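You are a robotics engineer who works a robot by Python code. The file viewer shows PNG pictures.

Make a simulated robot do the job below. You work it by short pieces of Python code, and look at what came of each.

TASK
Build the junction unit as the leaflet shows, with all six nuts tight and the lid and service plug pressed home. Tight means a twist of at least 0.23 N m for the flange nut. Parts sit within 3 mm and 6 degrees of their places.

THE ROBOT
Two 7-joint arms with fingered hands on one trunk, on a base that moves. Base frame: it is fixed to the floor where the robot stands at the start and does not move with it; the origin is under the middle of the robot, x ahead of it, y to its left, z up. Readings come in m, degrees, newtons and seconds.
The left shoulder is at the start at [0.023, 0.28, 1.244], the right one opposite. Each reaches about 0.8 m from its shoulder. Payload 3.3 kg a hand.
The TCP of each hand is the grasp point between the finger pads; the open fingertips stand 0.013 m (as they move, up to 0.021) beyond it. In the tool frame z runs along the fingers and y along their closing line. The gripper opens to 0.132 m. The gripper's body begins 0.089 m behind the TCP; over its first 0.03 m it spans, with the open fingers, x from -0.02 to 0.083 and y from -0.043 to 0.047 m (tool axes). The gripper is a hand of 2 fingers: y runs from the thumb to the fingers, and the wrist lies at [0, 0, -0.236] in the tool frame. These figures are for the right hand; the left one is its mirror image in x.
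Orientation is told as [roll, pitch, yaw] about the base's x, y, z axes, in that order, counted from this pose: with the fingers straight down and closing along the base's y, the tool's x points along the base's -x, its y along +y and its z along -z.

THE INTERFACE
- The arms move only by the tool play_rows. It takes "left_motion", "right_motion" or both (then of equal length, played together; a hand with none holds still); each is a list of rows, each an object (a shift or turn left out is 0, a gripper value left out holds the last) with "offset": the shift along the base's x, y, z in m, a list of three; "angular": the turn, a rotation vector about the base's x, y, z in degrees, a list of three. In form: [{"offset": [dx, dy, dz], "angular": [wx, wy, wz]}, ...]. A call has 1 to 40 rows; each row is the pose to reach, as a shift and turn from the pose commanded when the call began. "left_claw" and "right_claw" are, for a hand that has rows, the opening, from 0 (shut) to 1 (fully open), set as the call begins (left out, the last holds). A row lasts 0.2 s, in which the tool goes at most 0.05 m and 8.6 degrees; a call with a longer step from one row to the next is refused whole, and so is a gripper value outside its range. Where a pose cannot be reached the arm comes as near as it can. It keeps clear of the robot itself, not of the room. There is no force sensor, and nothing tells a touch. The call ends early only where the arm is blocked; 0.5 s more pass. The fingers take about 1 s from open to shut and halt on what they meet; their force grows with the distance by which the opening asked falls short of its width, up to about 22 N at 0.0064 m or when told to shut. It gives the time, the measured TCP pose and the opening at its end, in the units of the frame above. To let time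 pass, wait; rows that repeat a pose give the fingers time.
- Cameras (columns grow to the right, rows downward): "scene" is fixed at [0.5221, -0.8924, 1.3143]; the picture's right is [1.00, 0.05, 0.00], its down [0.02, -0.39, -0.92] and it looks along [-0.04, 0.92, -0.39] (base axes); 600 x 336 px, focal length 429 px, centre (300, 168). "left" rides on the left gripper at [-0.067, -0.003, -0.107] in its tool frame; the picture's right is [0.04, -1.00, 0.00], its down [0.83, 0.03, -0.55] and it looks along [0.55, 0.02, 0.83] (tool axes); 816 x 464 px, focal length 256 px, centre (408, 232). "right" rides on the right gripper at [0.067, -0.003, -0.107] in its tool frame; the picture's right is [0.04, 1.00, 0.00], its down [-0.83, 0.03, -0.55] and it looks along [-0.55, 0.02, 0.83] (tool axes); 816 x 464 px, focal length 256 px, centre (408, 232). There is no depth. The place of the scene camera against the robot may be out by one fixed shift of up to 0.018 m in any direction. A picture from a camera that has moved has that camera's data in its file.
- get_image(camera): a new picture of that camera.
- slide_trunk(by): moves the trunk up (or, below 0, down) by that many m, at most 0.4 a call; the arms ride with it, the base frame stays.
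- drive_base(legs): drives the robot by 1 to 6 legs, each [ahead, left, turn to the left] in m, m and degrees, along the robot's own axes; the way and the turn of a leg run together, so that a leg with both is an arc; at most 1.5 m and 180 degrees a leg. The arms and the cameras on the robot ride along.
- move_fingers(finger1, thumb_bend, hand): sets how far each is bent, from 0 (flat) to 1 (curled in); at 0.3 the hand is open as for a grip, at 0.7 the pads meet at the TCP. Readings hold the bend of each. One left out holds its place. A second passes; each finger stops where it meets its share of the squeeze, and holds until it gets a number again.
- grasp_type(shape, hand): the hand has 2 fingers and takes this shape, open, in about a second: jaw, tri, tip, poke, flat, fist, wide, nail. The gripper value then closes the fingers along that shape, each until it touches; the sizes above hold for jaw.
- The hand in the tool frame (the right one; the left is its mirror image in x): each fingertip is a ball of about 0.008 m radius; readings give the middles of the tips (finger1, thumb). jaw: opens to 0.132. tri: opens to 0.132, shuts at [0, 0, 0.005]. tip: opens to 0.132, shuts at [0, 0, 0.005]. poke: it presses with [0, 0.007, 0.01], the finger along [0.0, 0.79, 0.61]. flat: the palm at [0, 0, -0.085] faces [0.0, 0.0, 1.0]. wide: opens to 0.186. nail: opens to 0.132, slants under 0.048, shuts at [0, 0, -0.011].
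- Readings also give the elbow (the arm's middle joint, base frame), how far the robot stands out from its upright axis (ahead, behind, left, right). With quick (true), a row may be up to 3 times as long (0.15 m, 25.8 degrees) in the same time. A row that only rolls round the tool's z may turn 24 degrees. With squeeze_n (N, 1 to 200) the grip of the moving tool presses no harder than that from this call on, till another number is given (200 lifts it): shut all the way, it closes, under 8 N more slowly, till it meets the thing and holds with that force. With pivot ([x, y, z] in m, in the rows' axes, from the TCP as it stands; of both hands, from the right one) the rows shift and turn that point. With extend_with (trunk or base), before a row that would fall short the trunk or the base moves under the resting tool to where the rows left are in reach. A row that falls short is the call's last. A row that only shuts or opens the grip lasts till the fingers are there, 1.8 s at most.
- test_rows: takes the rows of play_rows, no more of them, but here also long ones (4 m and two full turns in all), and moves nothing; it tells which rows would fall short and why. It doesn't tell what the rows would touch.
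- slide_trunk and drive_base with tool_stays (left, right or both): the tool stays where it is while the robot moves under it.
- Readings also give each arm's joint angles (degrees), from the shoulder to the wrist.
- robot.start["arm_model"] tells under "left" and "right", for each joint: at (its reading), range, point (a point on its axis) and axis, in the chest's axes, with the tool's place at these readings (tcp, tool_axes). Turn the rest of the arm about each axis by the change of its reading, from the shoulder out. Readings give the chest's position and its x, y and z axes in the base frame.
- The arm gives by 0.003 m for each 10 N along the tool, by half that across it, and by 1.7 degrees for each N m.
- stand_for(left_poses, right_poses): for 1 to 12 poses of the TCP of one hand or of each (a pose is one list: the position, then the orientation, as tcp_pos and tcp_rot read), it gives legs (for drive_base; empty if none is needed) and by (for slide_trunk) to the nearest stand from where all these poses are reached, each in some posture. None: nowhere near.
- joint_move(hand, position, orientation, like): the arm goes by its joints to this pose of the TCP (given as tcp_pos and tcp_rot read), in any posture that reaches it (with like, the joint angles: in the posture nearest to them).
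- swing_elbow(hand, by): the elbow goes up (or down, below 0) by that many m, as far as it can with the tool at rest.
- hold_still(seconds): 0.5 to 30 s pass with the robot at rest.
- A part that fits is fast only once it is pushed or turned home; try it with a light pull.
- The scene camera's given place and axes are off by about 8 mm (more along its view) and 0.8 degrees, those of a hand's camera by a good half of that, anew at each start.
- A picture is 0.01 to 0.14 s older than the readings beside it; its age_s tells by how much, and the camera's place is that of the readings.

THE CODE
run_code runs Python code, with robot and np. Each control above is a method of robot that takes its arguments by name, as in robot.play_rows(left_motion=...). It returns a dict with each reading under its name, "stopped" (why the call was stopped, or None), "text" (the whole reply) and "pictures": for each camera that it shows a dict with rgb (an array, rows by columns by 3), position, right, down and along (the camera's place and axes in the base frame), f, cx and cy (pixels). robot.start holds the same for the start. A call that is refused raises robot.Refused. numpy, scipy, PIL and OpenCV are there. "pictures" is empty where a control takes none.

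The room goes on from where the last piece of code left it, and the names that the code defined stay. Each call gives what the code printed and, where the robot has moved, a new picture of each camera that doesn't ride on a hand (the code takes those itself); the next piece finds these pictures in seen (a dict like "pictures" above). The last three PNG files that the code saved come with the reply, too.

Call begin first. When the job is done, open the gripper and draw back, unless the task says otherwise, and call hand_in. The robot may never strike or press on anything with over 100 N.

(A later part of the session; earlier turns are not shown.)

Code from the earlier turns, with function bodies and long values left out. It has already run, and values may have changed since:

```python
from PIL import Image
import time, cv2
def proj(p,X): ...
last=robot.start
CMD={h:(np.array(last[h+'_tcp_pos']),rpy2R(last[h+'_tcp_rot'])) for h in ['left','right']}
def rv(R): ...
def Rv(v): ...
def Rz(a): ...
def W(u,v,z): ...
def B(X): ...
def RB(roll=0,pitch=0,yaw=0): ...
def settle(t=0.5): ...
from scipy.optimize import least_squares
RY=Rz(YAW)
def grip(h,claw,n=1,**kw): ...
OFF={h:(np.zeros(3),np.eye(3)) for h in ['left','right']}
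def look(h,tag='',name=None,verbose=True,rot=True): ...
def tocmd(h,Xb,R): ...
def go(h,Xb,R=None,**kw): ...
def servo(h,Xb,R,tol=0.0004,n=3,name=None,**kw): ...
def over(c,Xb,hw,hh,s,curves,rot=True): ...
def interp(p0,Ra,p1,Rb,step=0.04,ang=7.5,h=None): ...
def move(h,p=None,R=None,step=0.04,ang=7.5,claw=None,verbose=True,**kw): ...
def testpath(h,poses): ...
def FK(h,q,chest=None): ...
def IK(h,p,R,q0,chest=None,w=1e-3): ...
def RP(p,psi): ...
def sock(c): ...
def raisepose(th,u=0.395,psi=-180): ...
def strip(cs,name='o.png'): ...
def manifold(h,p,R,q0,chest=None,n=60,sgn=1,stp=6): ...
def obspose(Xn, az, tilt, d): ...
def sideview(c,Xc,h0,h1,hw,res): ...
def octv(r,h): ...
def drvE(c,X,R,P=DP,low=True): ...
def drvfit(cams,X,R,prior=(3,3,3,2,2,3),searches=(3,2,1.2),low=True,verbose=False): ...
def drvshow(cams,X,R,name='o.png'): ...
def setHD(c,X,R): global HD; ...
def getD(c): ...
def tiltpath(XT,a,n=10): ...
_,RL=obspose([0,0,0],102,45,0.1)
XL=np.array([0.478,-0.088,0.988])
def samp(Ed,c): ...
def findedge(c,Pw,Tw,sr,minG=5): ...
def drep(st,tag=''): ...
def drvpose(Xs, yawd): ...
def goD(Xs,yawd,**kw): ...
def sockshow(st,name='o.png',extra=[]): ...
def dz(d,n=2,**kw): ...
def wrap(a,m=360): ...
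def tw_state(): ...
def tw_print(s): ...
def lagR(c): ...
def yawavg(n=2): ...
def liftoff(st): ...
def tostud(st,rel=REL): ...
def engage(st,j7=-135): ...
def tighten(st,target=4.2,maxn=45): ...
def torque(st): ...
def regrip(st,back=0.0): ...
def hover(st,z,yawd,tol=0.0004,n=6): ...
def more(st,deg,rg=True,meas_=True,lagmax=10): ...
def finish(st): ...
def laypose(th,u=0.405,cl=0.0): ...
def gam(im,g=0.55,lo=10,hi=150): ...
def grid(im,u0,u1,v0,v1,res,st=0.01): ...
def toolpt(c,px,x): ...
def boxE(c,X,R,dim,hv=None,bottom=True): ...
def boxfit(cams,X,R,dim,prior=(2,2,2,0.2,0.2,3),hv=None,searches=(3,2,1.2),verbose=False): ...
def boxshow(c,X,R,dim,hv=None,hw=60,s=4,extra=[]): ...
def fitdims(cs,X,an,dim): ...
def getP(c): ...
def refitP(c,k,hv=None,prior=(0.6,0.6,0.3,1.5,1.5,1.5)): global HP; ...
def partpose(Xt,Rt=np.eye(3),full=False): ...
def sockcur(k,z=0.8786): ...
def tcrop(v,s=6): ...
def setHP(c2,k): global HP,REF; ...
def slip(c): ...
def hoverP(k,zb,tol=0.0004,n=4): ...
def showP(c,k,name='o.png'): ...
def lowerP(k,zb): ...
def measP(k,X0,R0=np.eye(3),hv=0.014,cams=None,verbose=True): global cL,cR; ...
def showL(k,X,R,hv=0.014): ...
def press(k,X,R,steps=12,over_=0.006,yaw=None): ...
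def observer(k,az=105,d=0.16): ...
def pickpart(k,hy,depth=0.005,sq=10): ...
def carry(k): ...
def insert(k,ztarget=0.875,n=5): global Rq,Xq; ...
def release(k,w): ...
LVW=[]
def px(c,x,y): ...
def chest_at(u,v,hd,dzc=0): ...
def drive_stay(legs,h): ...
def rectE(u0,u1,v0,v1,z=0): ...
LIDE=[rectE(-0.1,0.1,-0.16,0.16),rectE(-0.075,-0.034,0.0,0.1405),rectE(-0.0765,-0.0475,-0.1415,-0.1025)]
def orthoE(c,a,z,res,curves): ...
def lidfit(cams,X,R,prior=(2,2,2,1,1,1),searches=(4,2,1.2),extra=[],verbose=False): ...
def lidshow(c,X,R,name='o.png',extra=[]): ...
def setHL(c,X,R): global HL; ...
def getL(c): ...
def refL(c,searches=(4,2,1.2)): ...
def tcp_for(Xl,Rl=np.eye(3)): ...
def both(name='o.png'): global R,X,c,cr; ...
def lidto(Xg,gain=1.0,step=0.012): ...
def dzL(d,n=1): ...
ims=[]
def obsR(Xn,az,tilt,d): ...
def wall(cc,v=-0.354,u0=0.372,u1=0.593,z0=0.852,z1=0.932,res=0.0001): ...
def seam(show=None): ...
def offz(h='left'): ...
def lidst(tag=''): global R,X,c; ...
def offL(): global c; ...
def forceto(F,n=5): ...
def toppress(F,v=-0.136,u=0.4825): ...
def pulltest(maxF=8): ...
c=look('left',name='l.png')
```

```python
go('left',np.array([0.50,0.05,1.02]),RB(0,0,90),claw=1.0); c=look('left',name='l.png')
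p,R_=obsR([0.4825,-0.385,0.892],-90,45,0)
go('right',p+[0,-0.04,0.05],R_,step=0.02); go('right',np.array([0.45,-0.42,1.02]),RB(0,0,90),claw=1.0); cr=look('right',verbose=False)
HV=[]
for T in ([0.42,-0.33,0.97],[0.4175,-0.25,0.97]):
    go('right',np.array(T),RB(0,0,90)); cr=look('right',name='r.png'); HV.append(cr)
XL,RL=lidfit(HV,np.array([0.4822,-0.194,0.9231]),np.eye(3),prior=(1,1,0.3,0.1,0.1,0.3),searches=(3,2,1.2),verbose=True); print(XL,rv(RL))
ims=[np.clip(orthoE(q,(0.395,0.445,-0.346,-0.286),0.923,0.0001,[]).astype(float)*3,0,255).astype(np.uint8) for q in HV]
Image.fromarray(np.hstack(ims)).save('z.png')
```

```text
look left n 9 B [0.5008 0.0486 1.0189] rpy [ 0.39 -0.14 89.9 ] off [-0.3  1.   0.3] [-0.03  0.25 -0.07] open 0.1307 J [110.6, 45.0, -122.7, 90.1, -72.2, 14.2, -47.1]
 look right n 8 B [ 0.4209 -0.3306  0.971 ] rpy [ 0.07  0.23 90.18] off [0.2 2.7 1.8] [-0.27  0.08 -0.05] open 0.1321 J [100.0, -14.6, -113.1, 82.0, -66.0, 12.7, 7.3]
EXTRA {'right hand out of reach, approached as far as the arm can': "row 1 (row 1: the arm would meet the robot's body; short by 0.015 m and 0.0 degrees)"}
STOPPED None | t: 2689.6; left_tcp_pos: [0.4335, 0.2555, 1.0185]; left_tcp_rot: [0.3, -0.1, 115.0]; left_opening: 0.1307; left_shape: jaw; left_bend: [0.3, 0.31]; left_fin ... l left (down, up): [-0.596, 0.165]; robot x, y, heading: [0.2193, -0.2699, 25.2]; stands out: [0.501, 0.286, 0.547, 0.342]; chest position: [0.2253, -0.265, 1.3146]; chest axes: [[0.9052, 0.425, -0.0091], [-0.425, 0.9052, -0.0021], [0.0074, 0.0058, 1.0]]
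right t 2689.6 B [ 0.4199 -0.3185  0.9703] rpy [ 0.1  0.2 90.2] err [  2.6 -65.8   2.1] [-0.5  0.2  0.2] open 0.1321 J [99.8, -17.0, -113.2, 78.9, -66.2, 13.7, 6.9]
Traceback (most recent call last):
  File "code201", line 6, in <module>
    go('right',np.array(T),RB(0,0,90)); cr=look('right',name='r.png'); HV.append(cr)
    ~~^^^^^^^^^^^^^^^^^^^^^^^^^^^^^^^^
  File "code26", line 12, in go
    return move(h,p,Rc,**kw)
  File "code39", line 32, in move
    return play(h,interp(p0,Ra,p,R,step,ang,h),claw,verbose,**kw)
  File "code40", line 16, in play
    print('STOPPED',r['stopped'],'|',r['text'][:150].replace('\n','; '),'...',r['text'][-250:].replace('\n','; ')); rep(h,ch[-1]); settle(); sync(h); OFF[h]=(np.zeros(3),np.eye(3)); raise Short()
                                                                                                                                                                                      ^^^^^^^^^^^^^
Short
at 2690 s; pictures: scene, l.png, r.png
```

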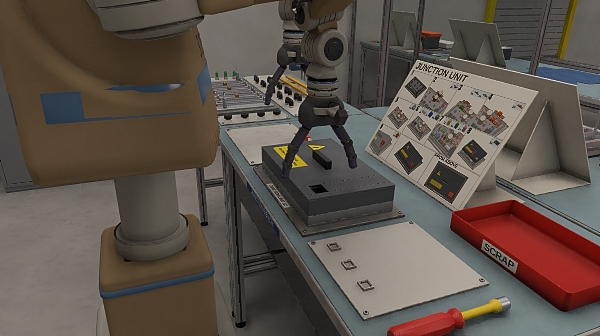

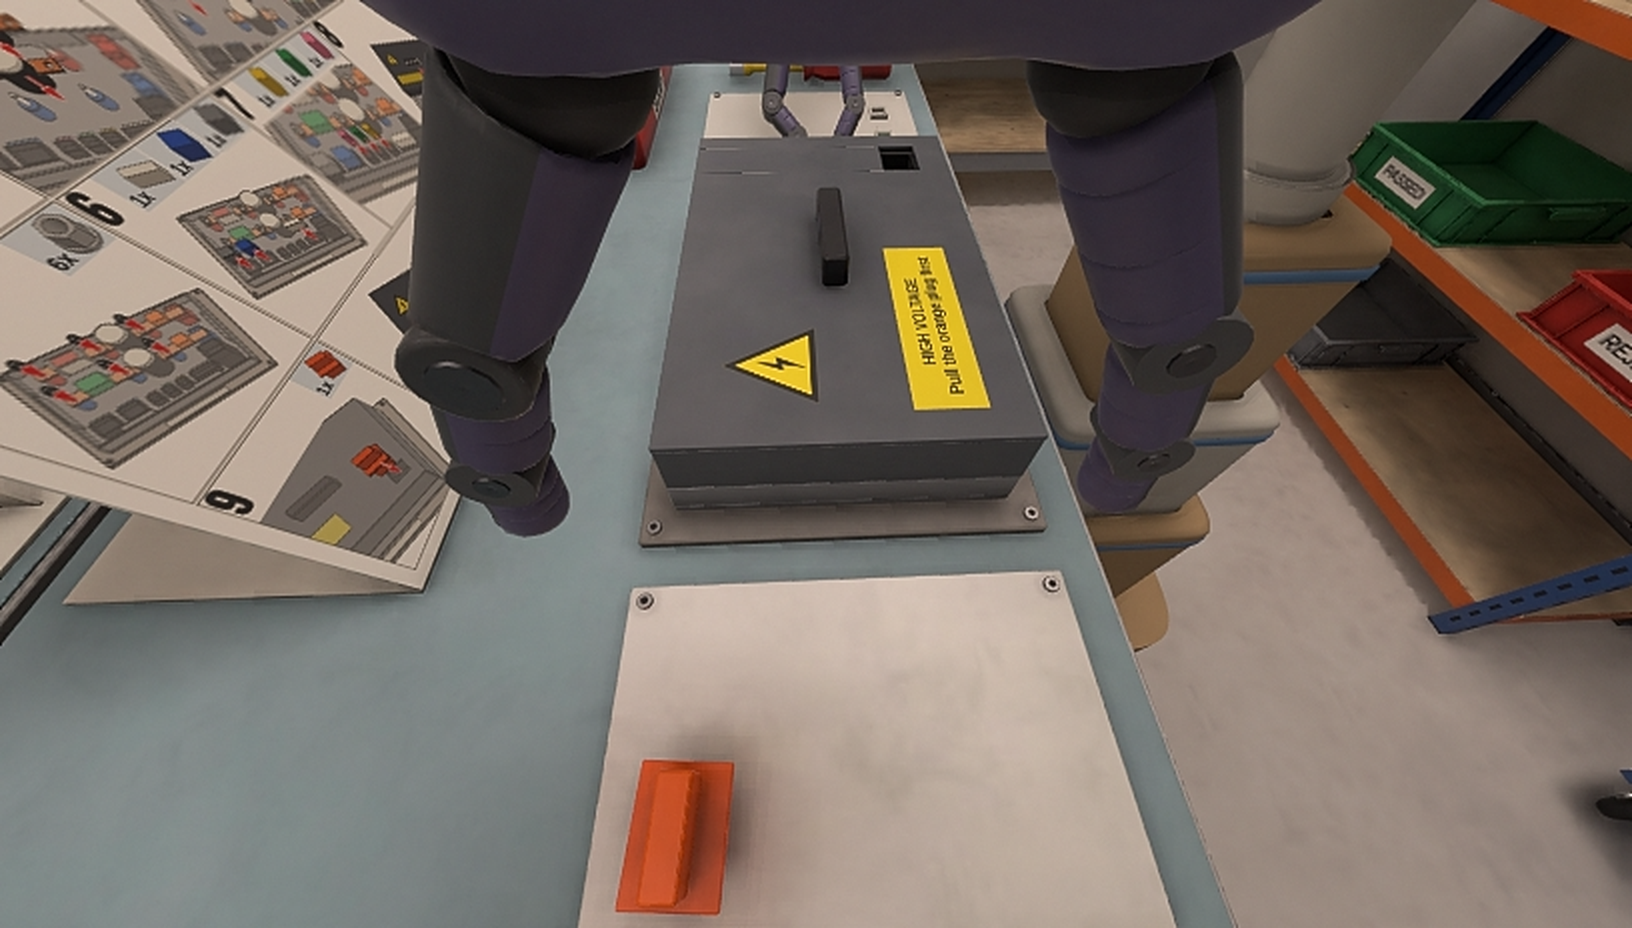

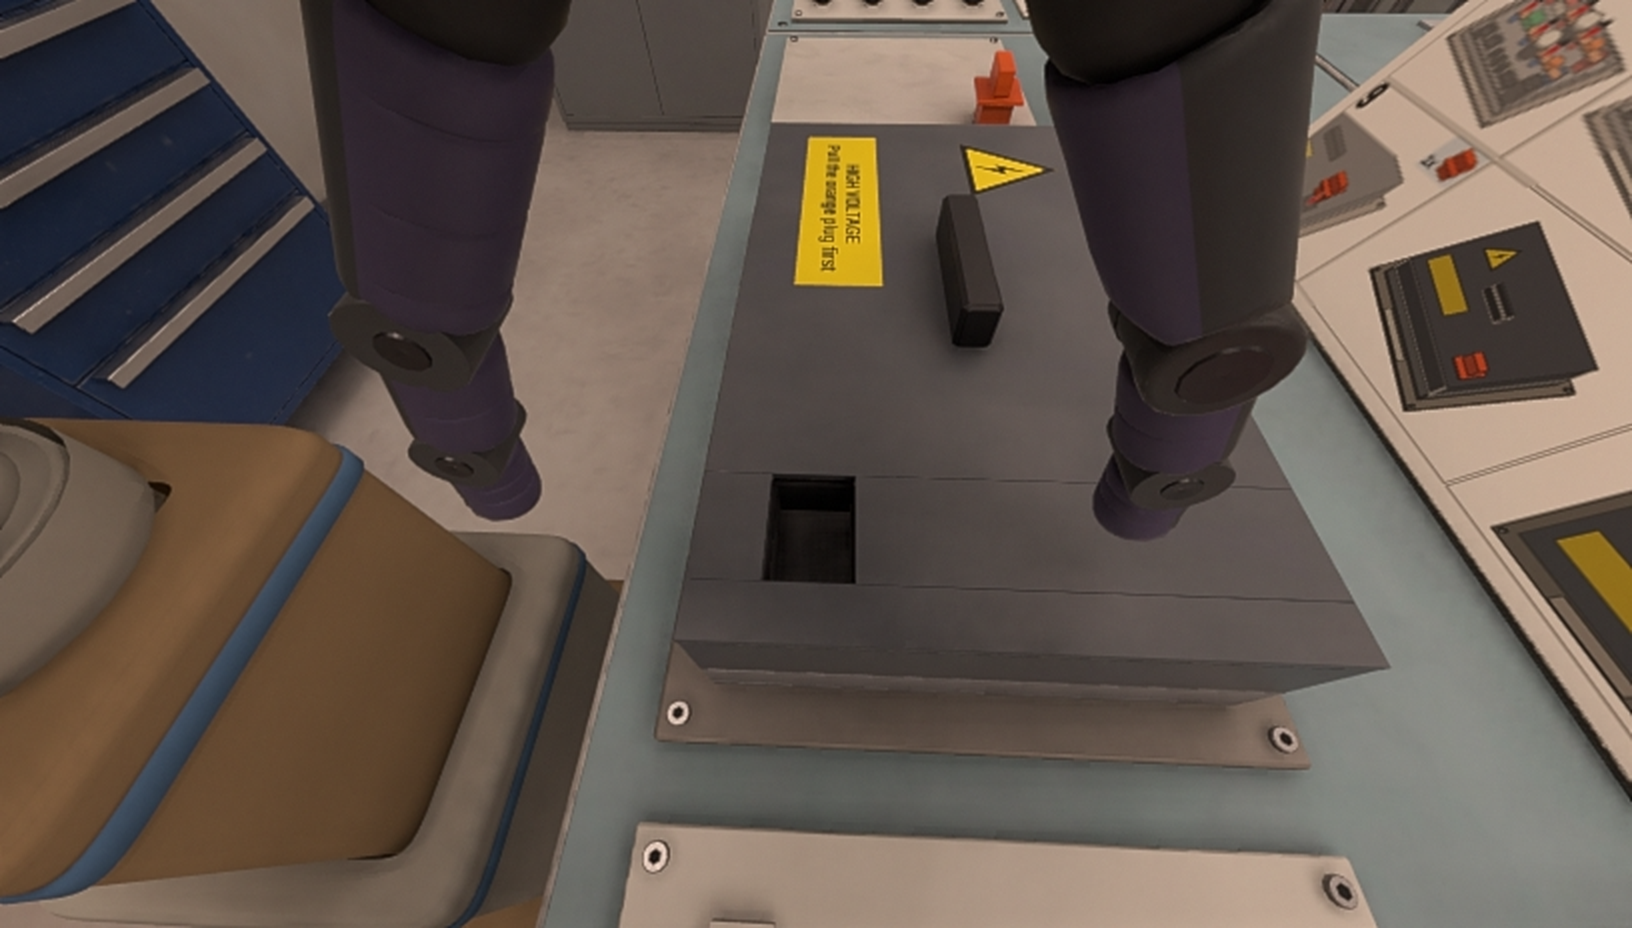

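```python
cr=look('right'); HV.append(cr)
XL,RL=lidfit(HV,np.array([0.4822,-0.194,0.9231]),np.eye(3),prior=(1,1,0.3,0.1,0.1,0.3),searches=(3,2,1.2),verbose=True); print(XL,rv(RL))
ims=[np.clip(orthoE(q,(0.395,0.445,-0.346,-0.286),0.923,0.0001,[]).astype(float)*3.5,0,255).astype(np.uint8) for q in HV]
Image.fromarray(np.hstack(ims)).save('z.png')
go('right',np.array([0.43,-0.50,1.03]),RB(0,0,90)); look('right',verbose=False)
PV=[c]
go('left',np.array([0.555,0.09,0.97]),RB(0,0,90)); c=look('left',name='l.png'); PV.append(c)
print(LIDE)
```

```text
look right n 7 B [ 0.4203 -0.3187  0.9708] rpy [ 0.13  0.19 90.2 ] off [ 0.4 -0.5  0.5] [ 0.01  0.03 -0.  ] open 0.1321 J [99.8, -17.0, -113.2, 78.9, -66.2, 13.6, 6.9]
 edgefit dx [-0.69  0.12  0.06 -0.05 -0.06  0.02] n 1284 / 1532 med 0.22
[ 0.4815 -0.1939  0.9232] [-0.0524 -0.0588  0.0184]
 look left n 2 B [0.5558 0.0922 0.9681] rpy [-0.25  0.01 89.92] off [ 0.6  3.2 -1.6] [-0.04  0.   -0.15] open 0.1307 J [100.8, 36.6, -128.0, 61.9, -64.8, 21.7, -62.9]
[array([[-0.1 , -0.16,  0.  ],
       [ 0.1 , -0.16,  0.  ],
       [ 0.1 ,  0.16,  0.  ],
       [-0.1 ,  0.16,  0.  ],
       [-0.1 , -0.16,  0.  ]]), array([[-0.075 ,  0.    ,  0.    ],
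       [-0.034 ,  0.    ,  0.    ],
       [-0.034 ,  0.1405,  0.    ],
       [-0.075 ,  0.1405,  0.    ],
       [-0.075 ,  0.    ,  0.    ]]), array([[-0.0765, -0.1415,  0.    ],
       [-0.0475, -0.1415,  0.    ],
       [-0.0475, -0.1025,  0.    ],
       [-0.0765, -0.1025,  0.    ],
       [-0.0765, -0.1415,  0.    ]])]
at 2694 s; pictures: scene, z.png, l.png
```

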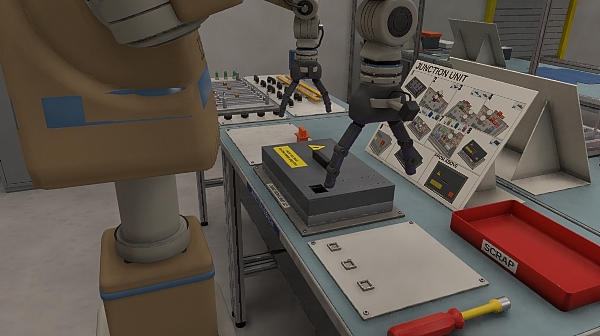

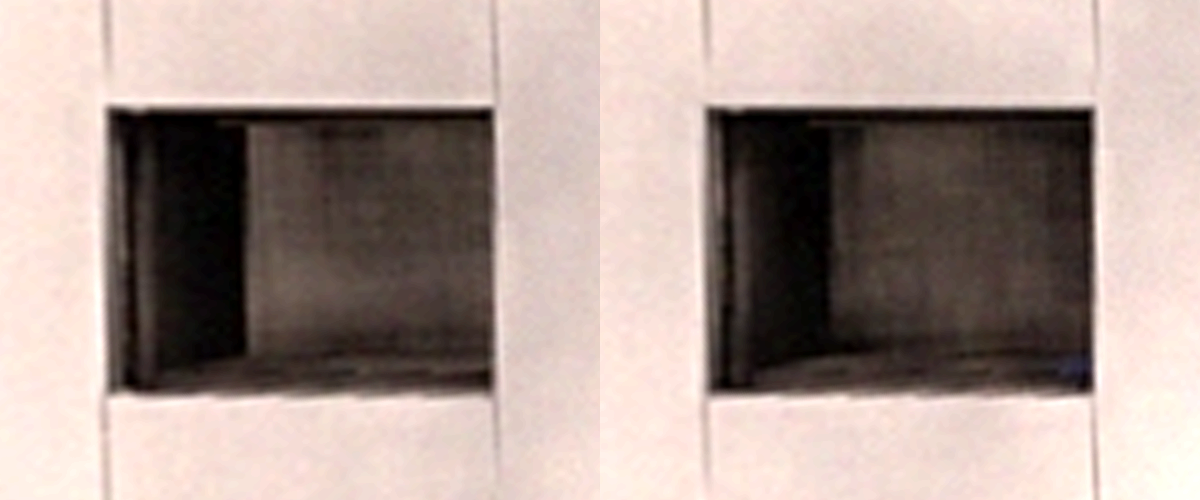

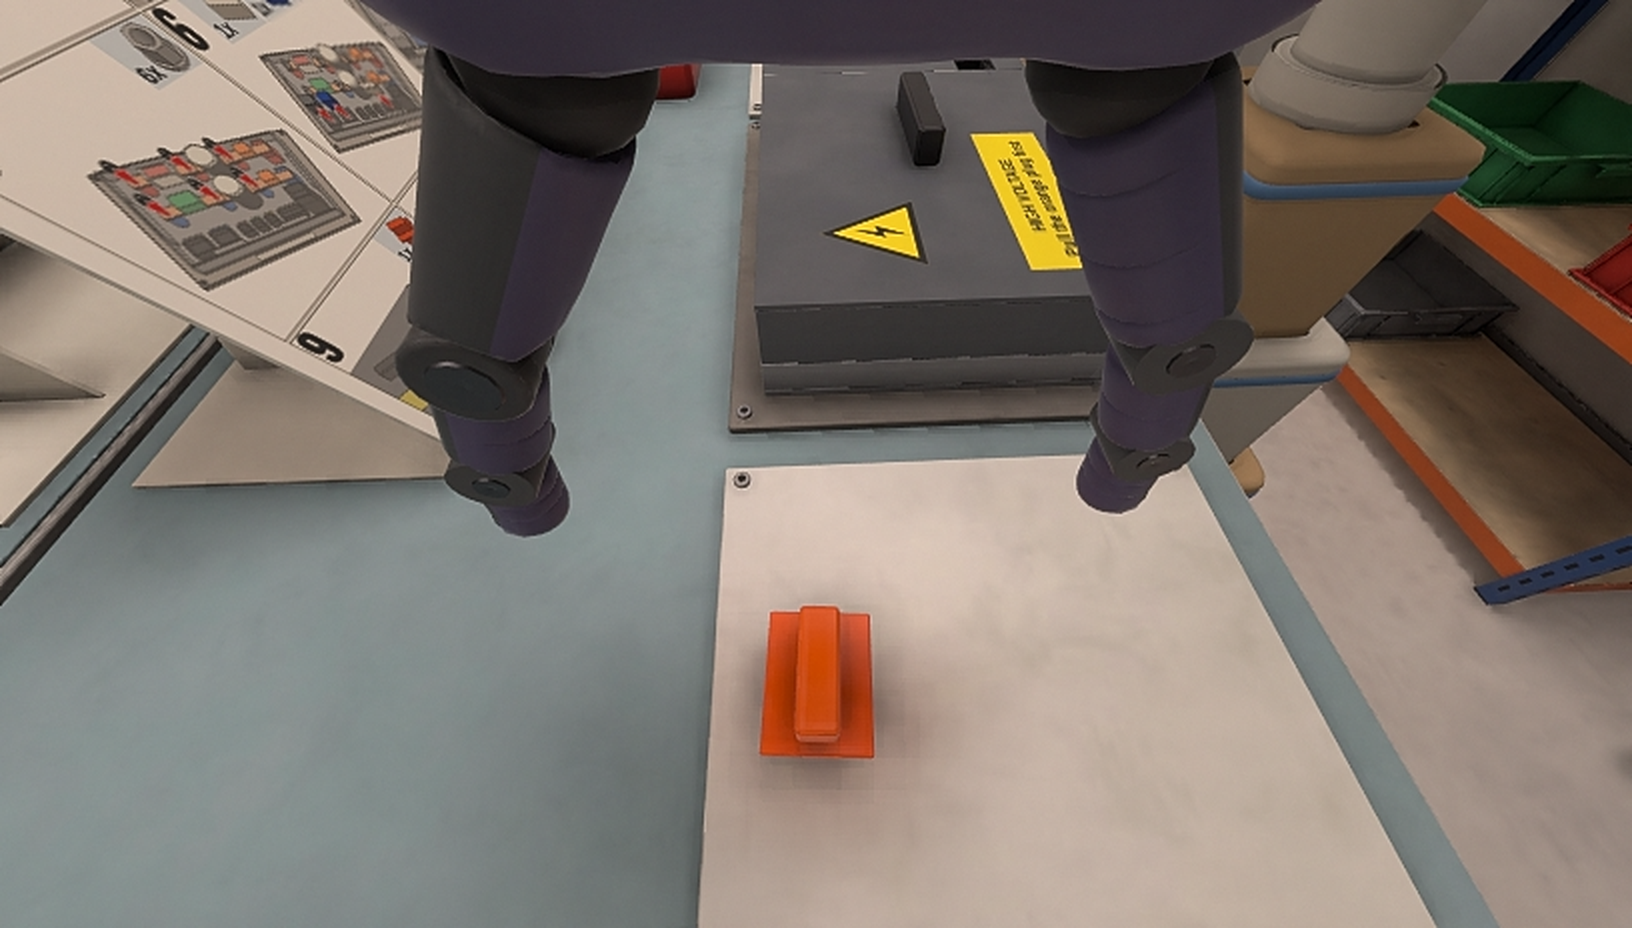

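```python
go('left',np.array([0.555,0.19,0.95]),RB(0,0,90)); c=look('left'); PV.append(c)
p,R_=obspose([0.555,0.19,0.91],90,35,0)
testpath('left',interp(*CMD['left'],*tocmd('left',p,R_),0.04,7,'left'))
p,R_=obspose([0.50,0.13,0.925],170,35,0)
testpath('left',interp(*CMD['left'],*tocmd('left',p,R_),0.04,7,'left'))
p,R_=obspose([0.52,0.16,0.92],130,35,0)
testpath('left',interp(*CMD['left'],*tocmd('left',p,R_),0.04,7,'left'))
Xp=np.array([0.56,0.1215,0.884])
Image.fromarray(np.hstack([over(q,Xp,55,55,5,[]) for q in PV])).save('z.png'); print(len(LVW))
```

```text
look left n 2 B [0.5545 0.1904 0.9513] rpy [-0.01 -0.01 90.31] off [ 0.1  3.6 -0.4] [-0.03 -0.01  0.16] open 0.1307 J [90.9, 32.9, -137.6, 30.2, -61.7, 39.7, -82.4]
left hand would fall short: row 2, 3, 4, 5, 6 (row 2: joint 3 at its end (1 is at the shoulder); short by 0.008 m and 6.0 degrees; no clear posture reaches the last pose from here; it does with the base 0.1 m ahead and 0.0 to the left and the trunk moved by -0.15; it does with the tool turned by [27.0, -7.0, 12.0] degrees about the base axes; with extend_with the robot looks for a place from which the rows are in reach)
left fingertips at the last pose, as now bent (base frame): [[0.358, 0.372, 0.906], [0.493, 0.436, 0.907]]
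every row is in reach
left fingertips at the last pose, as now bent (base frame): [[0.421, 0.258, 0.921], [0.382, 0.402, 0.922]]
every row is in reach
left fingertips at the last pose, as now bent (base frame): [[0.376, 0.296, 0.916], [0.438, 0.431, 0.917]]
5
at 2696 s; pictures: scene, z.png
```

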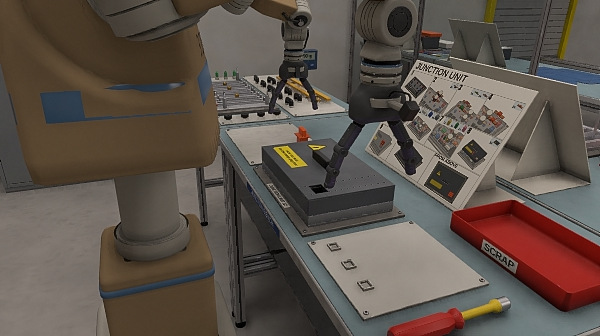

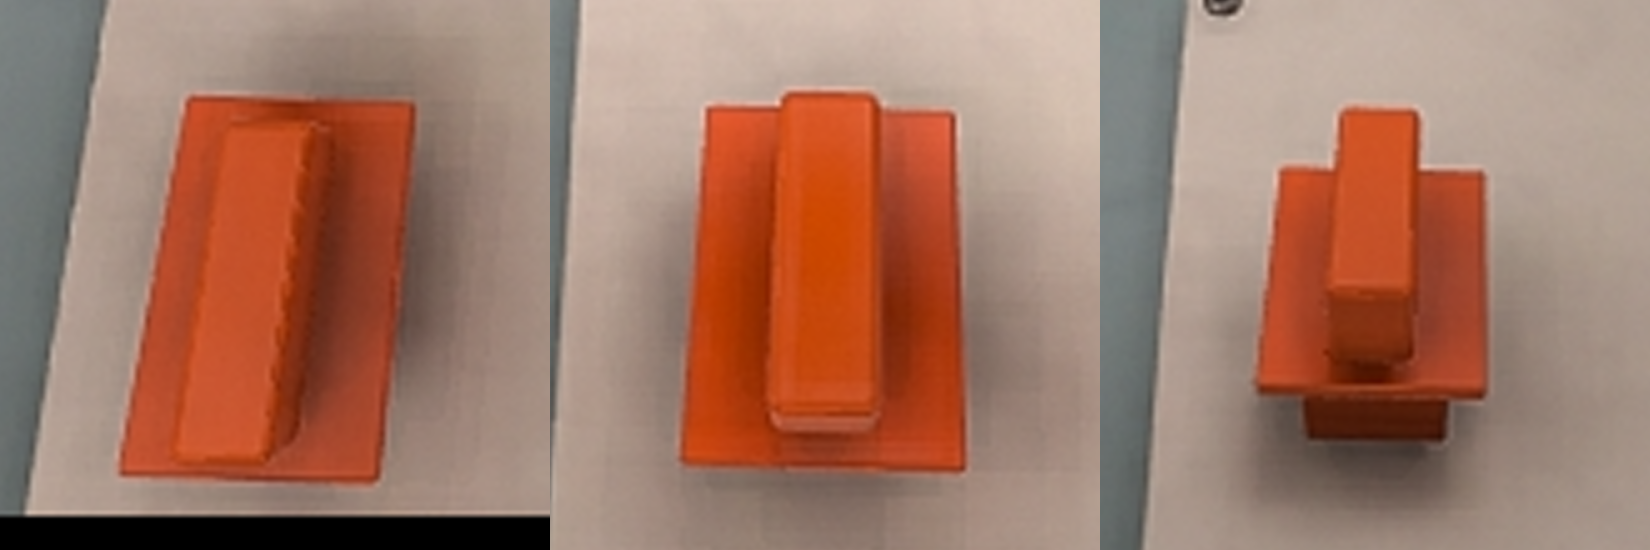

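```python
p,R_=obspose([0.52,0.16,0.925],130,35,0); go('left',p,R_); c=look('left'); PV.append(c)
p,R_=obspose([0.51,0.13,0.925],170,35,0); go('left',p,R_); c=look('left',name='l.png'); PV.append(c)
Image.fromarray(np.hstack([over(q,Xp,60,65,6,[]) for q in PV[-2:]])).save('z.png')
```

```text
look left n 4 B [0.5193 0.1593 0.926 ] rpy [ -0.13  34.79 130.  ] off [-0.6  2.9  0.6] [0.2  0.04 0.24] open 0.1307 J [69.1, 69.2, -93.9, 63.2, -42.6, 31.3, -48.0]
 look left n 3 B [0.5106 0.1284 0.9242] rpy [  0.53  34.92 170.17] off [ 0.1  1.3 -0.2] [-0.22  0.2   0.1 ] open 0.1307 J [55.6, 80.0, -85.7, 102.0, -25.6, -13.9, 0.3]
at 2703 s; pictures: scene, l.png, z.png
```

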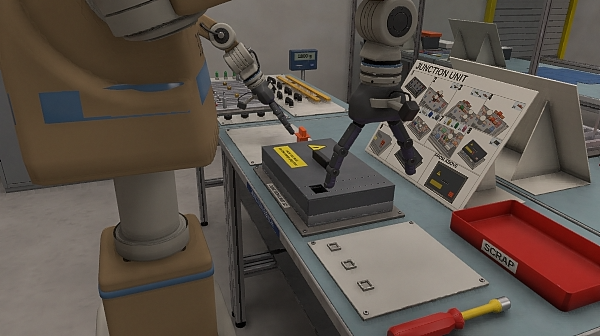

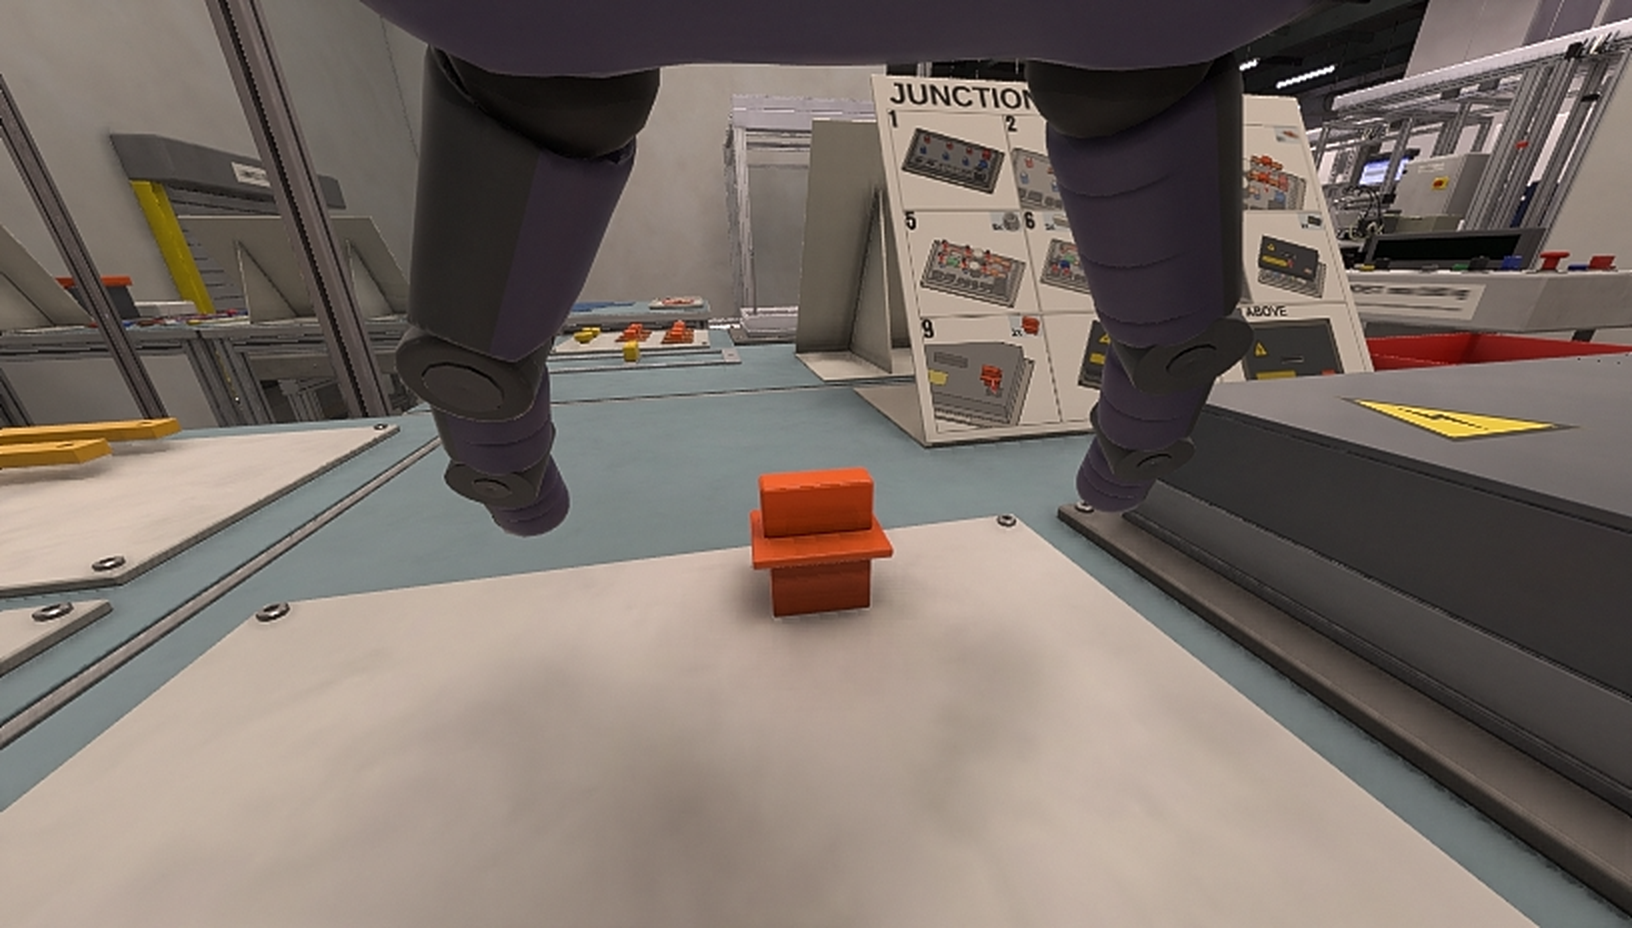

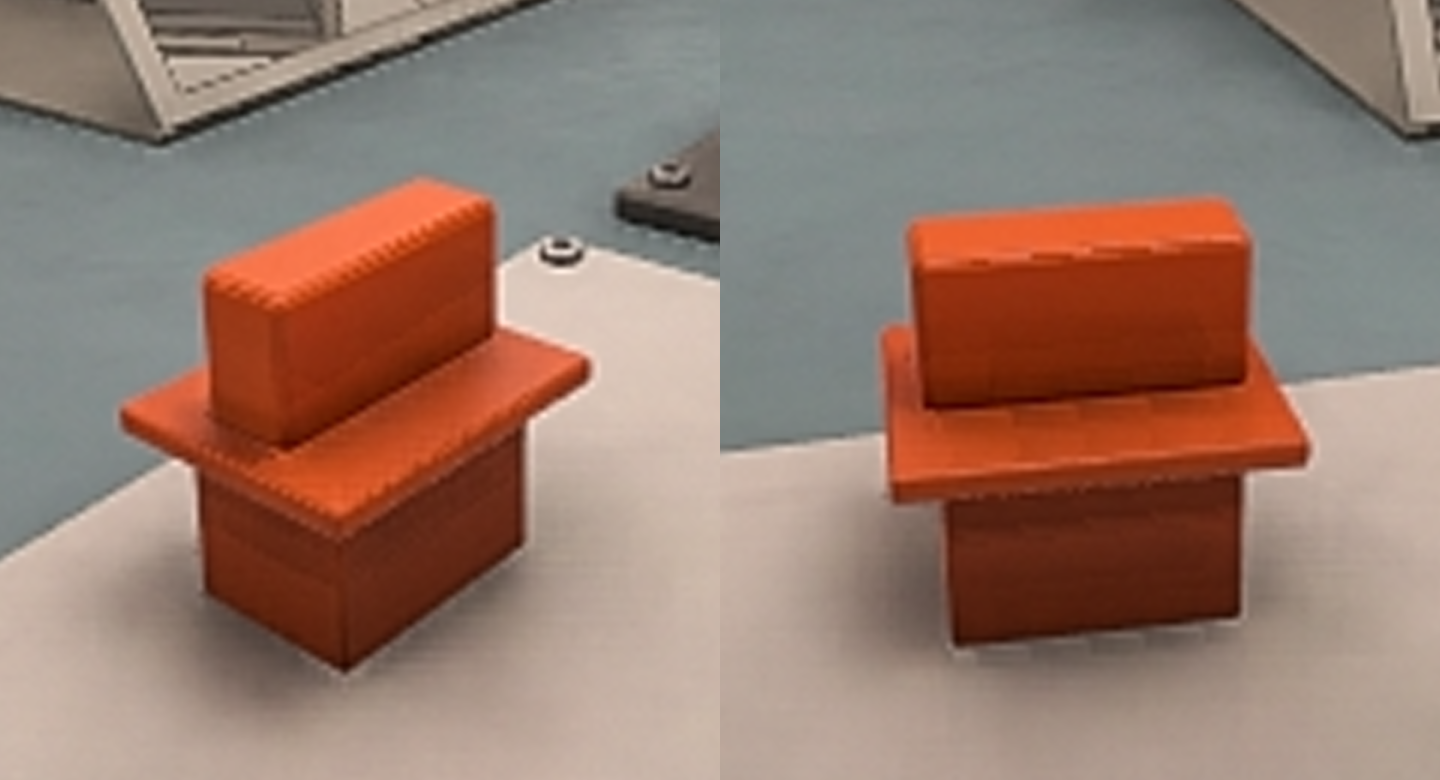

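```python
from scipy.spatial import ConvexHull
def orange_pts(q,Xc,hw=75,excl=None):
    w=proj(q,W(*Xc)); x0=int(max(0,w[0]-hw)); y0=int(max(0,w[1]-hw)); im=q['rgb'][y0:int(w[1]+hw),x0:int(w[0]+hw)].astype(np.float32)
    s=4; im=cv2.resize(im,None,fx=s,fy=s,interpolation=cv2.INTER_LINEAR)
    f=(im[...,0]-im[...,1])/(im[...,0]+25)
    m=(f>0.33).astype(np.uint8); n,lab,st,ce=cv2.connectedComponentsWithStats(m)
    k=1+np.argmax(st[1:,4]); cs,_=cv2.findContours((lab==k).astype(np.uint8),cv2.RETR_EXTERNAL,cv2.CHAIN_APPROX_NONE)
    P=max(cs,key=len)[::3,0].astype(float); P=(P+0.5)/s+[x0,y0]
    return P[(P[:,1]<462)&(P[:,1]>2)]
def plugboxes(d):
    bx=[]; z=-d[2]-d[5]   # origin: middle of the flange's top
    for a,b,h in (d[0:3],d[3:6],d[6:9]):
        bx.append(np.array([(sx*a/2,sy*b/2,z+sz*h) for sx in (-1,1) for sy in (-1,1) for sz in (0,1)])); z+=h
    return bx
def sdpoly(P,V):
    H=ConvexHull(V).equations; return (P@H[:,:2].T+H[:,2]).max(1)
def plugres(q,P,X_,R_,d): return np.min([sdpoly(P,proj(q,(X_+b@R_.T)@RY.T)) for b in plugboxes(d)],0)
OP=[orange_pts(q,Xp) for q in PV]
d0=np.array([26,36,26,36,46,3,13,40,20])/1000
def f_(y):
    out=[y[:3]/5,y[4:13]/10]
    for k,(q,P) in enumerate(zip(PV,OP)):
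        e=y[13+3*k:16+3*k]; out+= [plugres(q,P,Xp+y[:3]/1000+e/1000,Rz(y[3]),d0+y[4:13]/1000)/0.5,e/0.12]
    return np.concatenate(out)
y=np.zeros(13+3*len(PV)); y[3]=-4
for fs in (5,1): s=least_squares(f_,y,loss='soft_l1',f_scale=fs,diff_step=None,x_scale=1.0); y=s.x
XP=Xp+y[:3]/1000; RP=Rz(y[3]); PD=d0+y[4:13]/1000; print(XP,y[3],np.round(PD*1000,1),'bottom',XP[2]-PD[2]-PD[5],np.round(y[13:],1))
def plugcur(X_,R_,col=(0,255,0)):
    out=[]
    for b in plugboxes(PD):
        b=X_+b@R_.T; out+=[(b[[0,2,6,4,0]],col),(b[[1,3,7,5,1]],col)]+[(b[[i,i+1]],col) for i in (0,2,4,6)]
    return out
Image.fromarray(np.hstack([over(q,XP,45,55,5,plugcur(XP,RP)) for q in PV[1:]])).save('z.png')
```

```text
[0.5596 0.1217 0.8851] -3.9594539893329297 [24.8 34.8 25.  37.8 47.6  2.5 12.7 38.7 20.5] bottom 0.8576288041634592 [-0.2  0.1  0.1  0.1  0.2  0.1 -0.   0.  -0.5  0.1 -0.1 -0.3 -0.  -0.2  0.1]
at 2703 s; pictures: z.png
```

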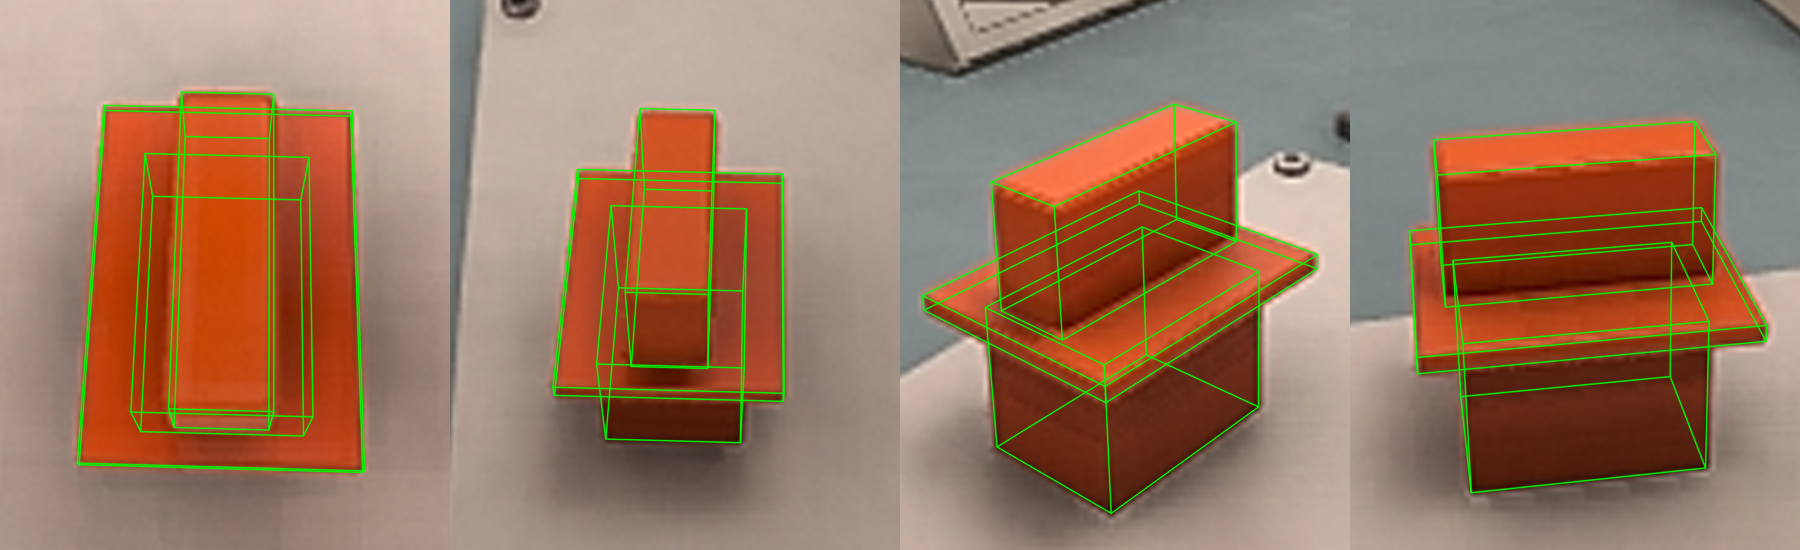

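```python
Rg=RB(0,0,86)
go('left',np.array([0.535,0.125,0.965]),RB(0,10,130)); go('left',np.array([XP[0],XP[1],0.95]),Rg,claw=0.34); c=look('left')
def plugfit(cams,X_,R_,prior=(2,2,2,2,2,2),verbose=False):
    prior=np.array(prior,float); O=[]
    for q in cams:
        P=orange_pts(q,X_,hw=110); r=plugres(q,P,X_,R_,PD); 
        # drop outline points that lie against a finger
        im=q['rgb'].astype(float); pur=((im[...,2]>im[...,1]+5)&(im[...,0]>im[...,1]+2)&(im[...,0]<im[...,2]+12)).astype(np.uint8)
        pur=cv2.dilate(cv2.morphologyEx(pur,cv2.MORPH_OPEN,np.ones((3,3),np.uint8)),np.ones((7,7),np.uint8))
        ok=(pur[np.clip(P[:,1].astype(int),0,463),np.clip(P[:,0].astype(int),0,815)]==0)&(np.abs(r)<8); O.append(P[ok])
    def f(y):
        x=y*prior; return np.concatenate([plugres(q,P,X_+x[:3]/1000,Rv(x[3:])@R_,PD)/0.5 for q,P in zip(cams,O)]+[y*2])
    y=np.zeros(6)
    for fs in (4,1): y=least_squares(f,y,loss='cauchy',f_scale=fs).x
    x=y*prior
    if verbose: print('  plugfit dx',np.round(x,2),[len(P) for P in O],'med',np.median(np.abs(f(y)[:-6])).round(2)/2)
    return X_+x[:3]/1000,Rv(x[3:])@R_
def alignL(z,n=3,tol=0.0005):
    global c
    for i in range(n):
        Xq,Rq=plugfit([c],XP,RP,prior=(2,2,0.1,0.1,0.1,1),verbose=True)
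        d=np.array([Xq[0],Xq[1],z])-B(c['true'][0]); print('   d',np.round(d*1000,1))
        if np.abs(d).max()<tol: break
        if i: d*=0.7
        p,Rc=CMD['left']; move('left',p+W(*d),OFF['left'][1].T@Rg,step=0.012,verbose=False); c=look('left',name='l.png')
alignL(0.925,n=2); alignL(0.9025,n=3)
```

```text
look left n 3 B [0.5602 0.1227 0.9511] rpy [-0.23 -0.24 85.74] off [0.7 2.3 0.9] [ 0.   -0.05 -0.16] open 0.0453 J [87.7, 35.3, -111.0, 41.6, -72.7, 14.8, -85.4]
  plugfit dx [ 0.1   0.28  0.    0.   -0.   -0.15] [319] med 0.115
   d [ -0.5  -0.7 -26.1]
 look left n 5 B [0.5599 0.1216 0.9244] rpy [-0.08 -0.11 86.25] off [1.  1.9 0.3] [ 0.1  -0.14  0.09] open 0.0453 J [84.0, 32.9, -112.1, 36.9, -69.4, 16.6, -85.8]
  plugfit dx [ 0.06  0.16 -0.02  0.27 -0.   -0.11] [365] med 0.125
   d [-0.3  0.2  0.6]
 look left n 4 B [0.5596 0.1226 0.9245] rpy [ 0.1   0.29 85.9 ] off [0.9 2.8 0. ] [-0.17 -0.02 -0.01] open 0.0453 J [83.9, 32.3, -113.0, 35.2, -69.5, 18.2, -87.0]
  plugfit dx [ 0.21 -0.   -0.28  0.31 -0.01 -0.18] [363] med 0.13
   d [  0.2  -0.9 -22. ]
 look left n 4 B [0.5602 0.1213 0.9025] rpy [ 0.02 -0.03 85.91] off [ 1.3  2.4 -0. ] [-0.14 -0.   -0.1 ] open 0.0453 J [80.8, 29.6, -115.0, 30.6, -66.4, 20.3, -87.1]
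  plugfit dx [ 0.12  0.04 -0.31  0.04 -0.02  0.02] [413] med 0.17
   d [-0.5  0.4  0. ]
 look left n 4 B [0.5597 0.1215 0.9021] rpy [ 0.01 -0.04 85.92] off [ 1.1  2.3 -0.4] [-0.1   0.01 -0.17] open 0.0453 J [80.7, 29.8, -114.7, 31.0, -66.4, 19.9, -87.0]
  plugfit dx [ 0.11  0.1  -0.16  0.15 -0.01  0.03] [414] med 0.155
   d [0.  0.3 0.4]
at 2713 s; pictures: scene, l.png
```

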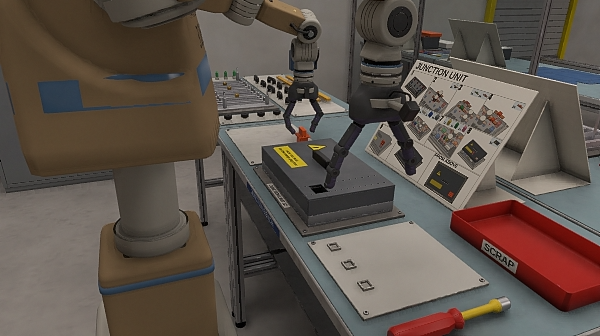

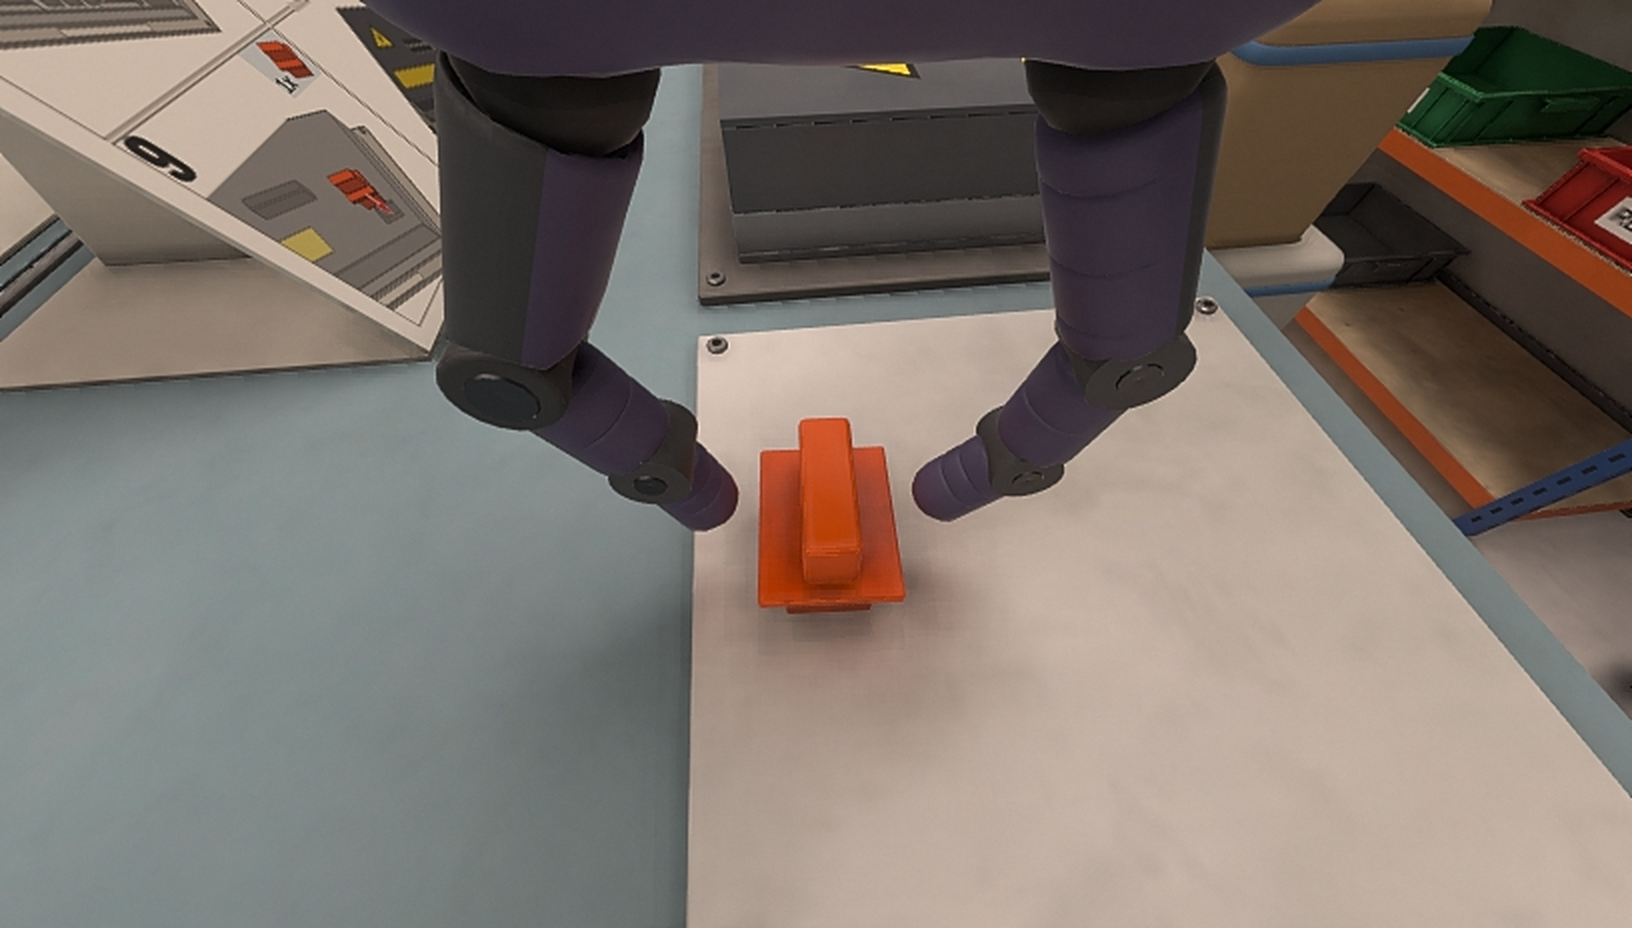

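```python
grip('left',0.0,n=2,squeeze_n=7); settle(1.0); print(last['left_opening'])
grip('left',0.0,n=3,squeeze_n=16); c=look('left')
Xq,Rq=plugfit([c],XP,RP,prior=(2,2,0.5,2,2,2),verbose=True)
def setHQ(c,X_,R_):
    global HQ
    t,Rt=c['true']; HQ=(Rt.T@(W(*X_)-t),Rt.T@RY@R_)
def getQ(c):
    t,Rt=c['true']; return B(t+Rt@HQ[0]),RY.T@Rt@HQ[1]
setHQ(c,Xq,Rq); HQ0=HQ
def refQ():
    global Xq,Rq
    Xq,Rq=plugfit([c],*getQ(c),prior=(1,1,1,2,1,1)); setHQ(c,Xq,Rq); print('  plug',Xq,np.round(rv(Rq),2),'in tool',np.round(HQ[0]*1000,1),np.round(rv(HQ[1]@HQ0[1].T),2),'open',last['left_opening'])
refQ(); dzL(0.016,3); c=look('left'); refQ()
dzL(0.065,4); c=look('left',name='l.png'); refQ()
Image.fromarray(over(c,Xq,70,70,5,plugcur(Xq,Rq))).save('z.png')
```

```text
0.0123
 look left n 5 B [0.5591 0.1218 0.9026] rpy [ 0.05 -0.05 85.91] off [0.5 2.6 0.1] [-0.09  0.04 -0.19] open 0.0112 J [80.8, 30.2, -114.3, 31.7, -66.5, 19.4, -86.9]
  plugfit dx [ 0.98  0.23  1.08  0.12  0.05 -0.13] [299] med 0.135
  plug [0.5606 0.122  0.8862] [ 0.12  0.06 -4.09] in tool [-0.2 -1.5 16.4] [-0.  0.  0.] open 0.0112
 look left n 5 B [0.5592 0.1222 0.9193] rpy [ 0.03 -0.04 85.9 ] off [0.6 3.  0.8] [-0.09  0.02 -0.2 ] open 0.0112 J [83.3, 32.5, -112.5, 35.9, -68.8, 17.1, -86.4]
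  plug [0.5607 0.1222 0.9026] [ 0.29  0.12 -4.01] in tool [-0.1 -1.5 16.7] [-0.09 -0.18 -0.1 ] open 0.0112
 look left n 4 B [0.5596 0.1211 0.9844] rpy [-0.01 -0.07 85.89] off [1.1 1.9 0.9] [-0.07 -0.02 -0.21] open 0.0112 J [93.7, 36.7, -114.6, 46.8, -74.9, 17.1, -82.4]
  plug [0.5611 0.1208 0.9674] [ 0.37 -0.38 -4.05] in tool [ 0.2 -1.5 17. ] [ 0.36 -0.25 -0.06] open 0.0112
at 2722 s; pictures: scene, l.png, z.png
```

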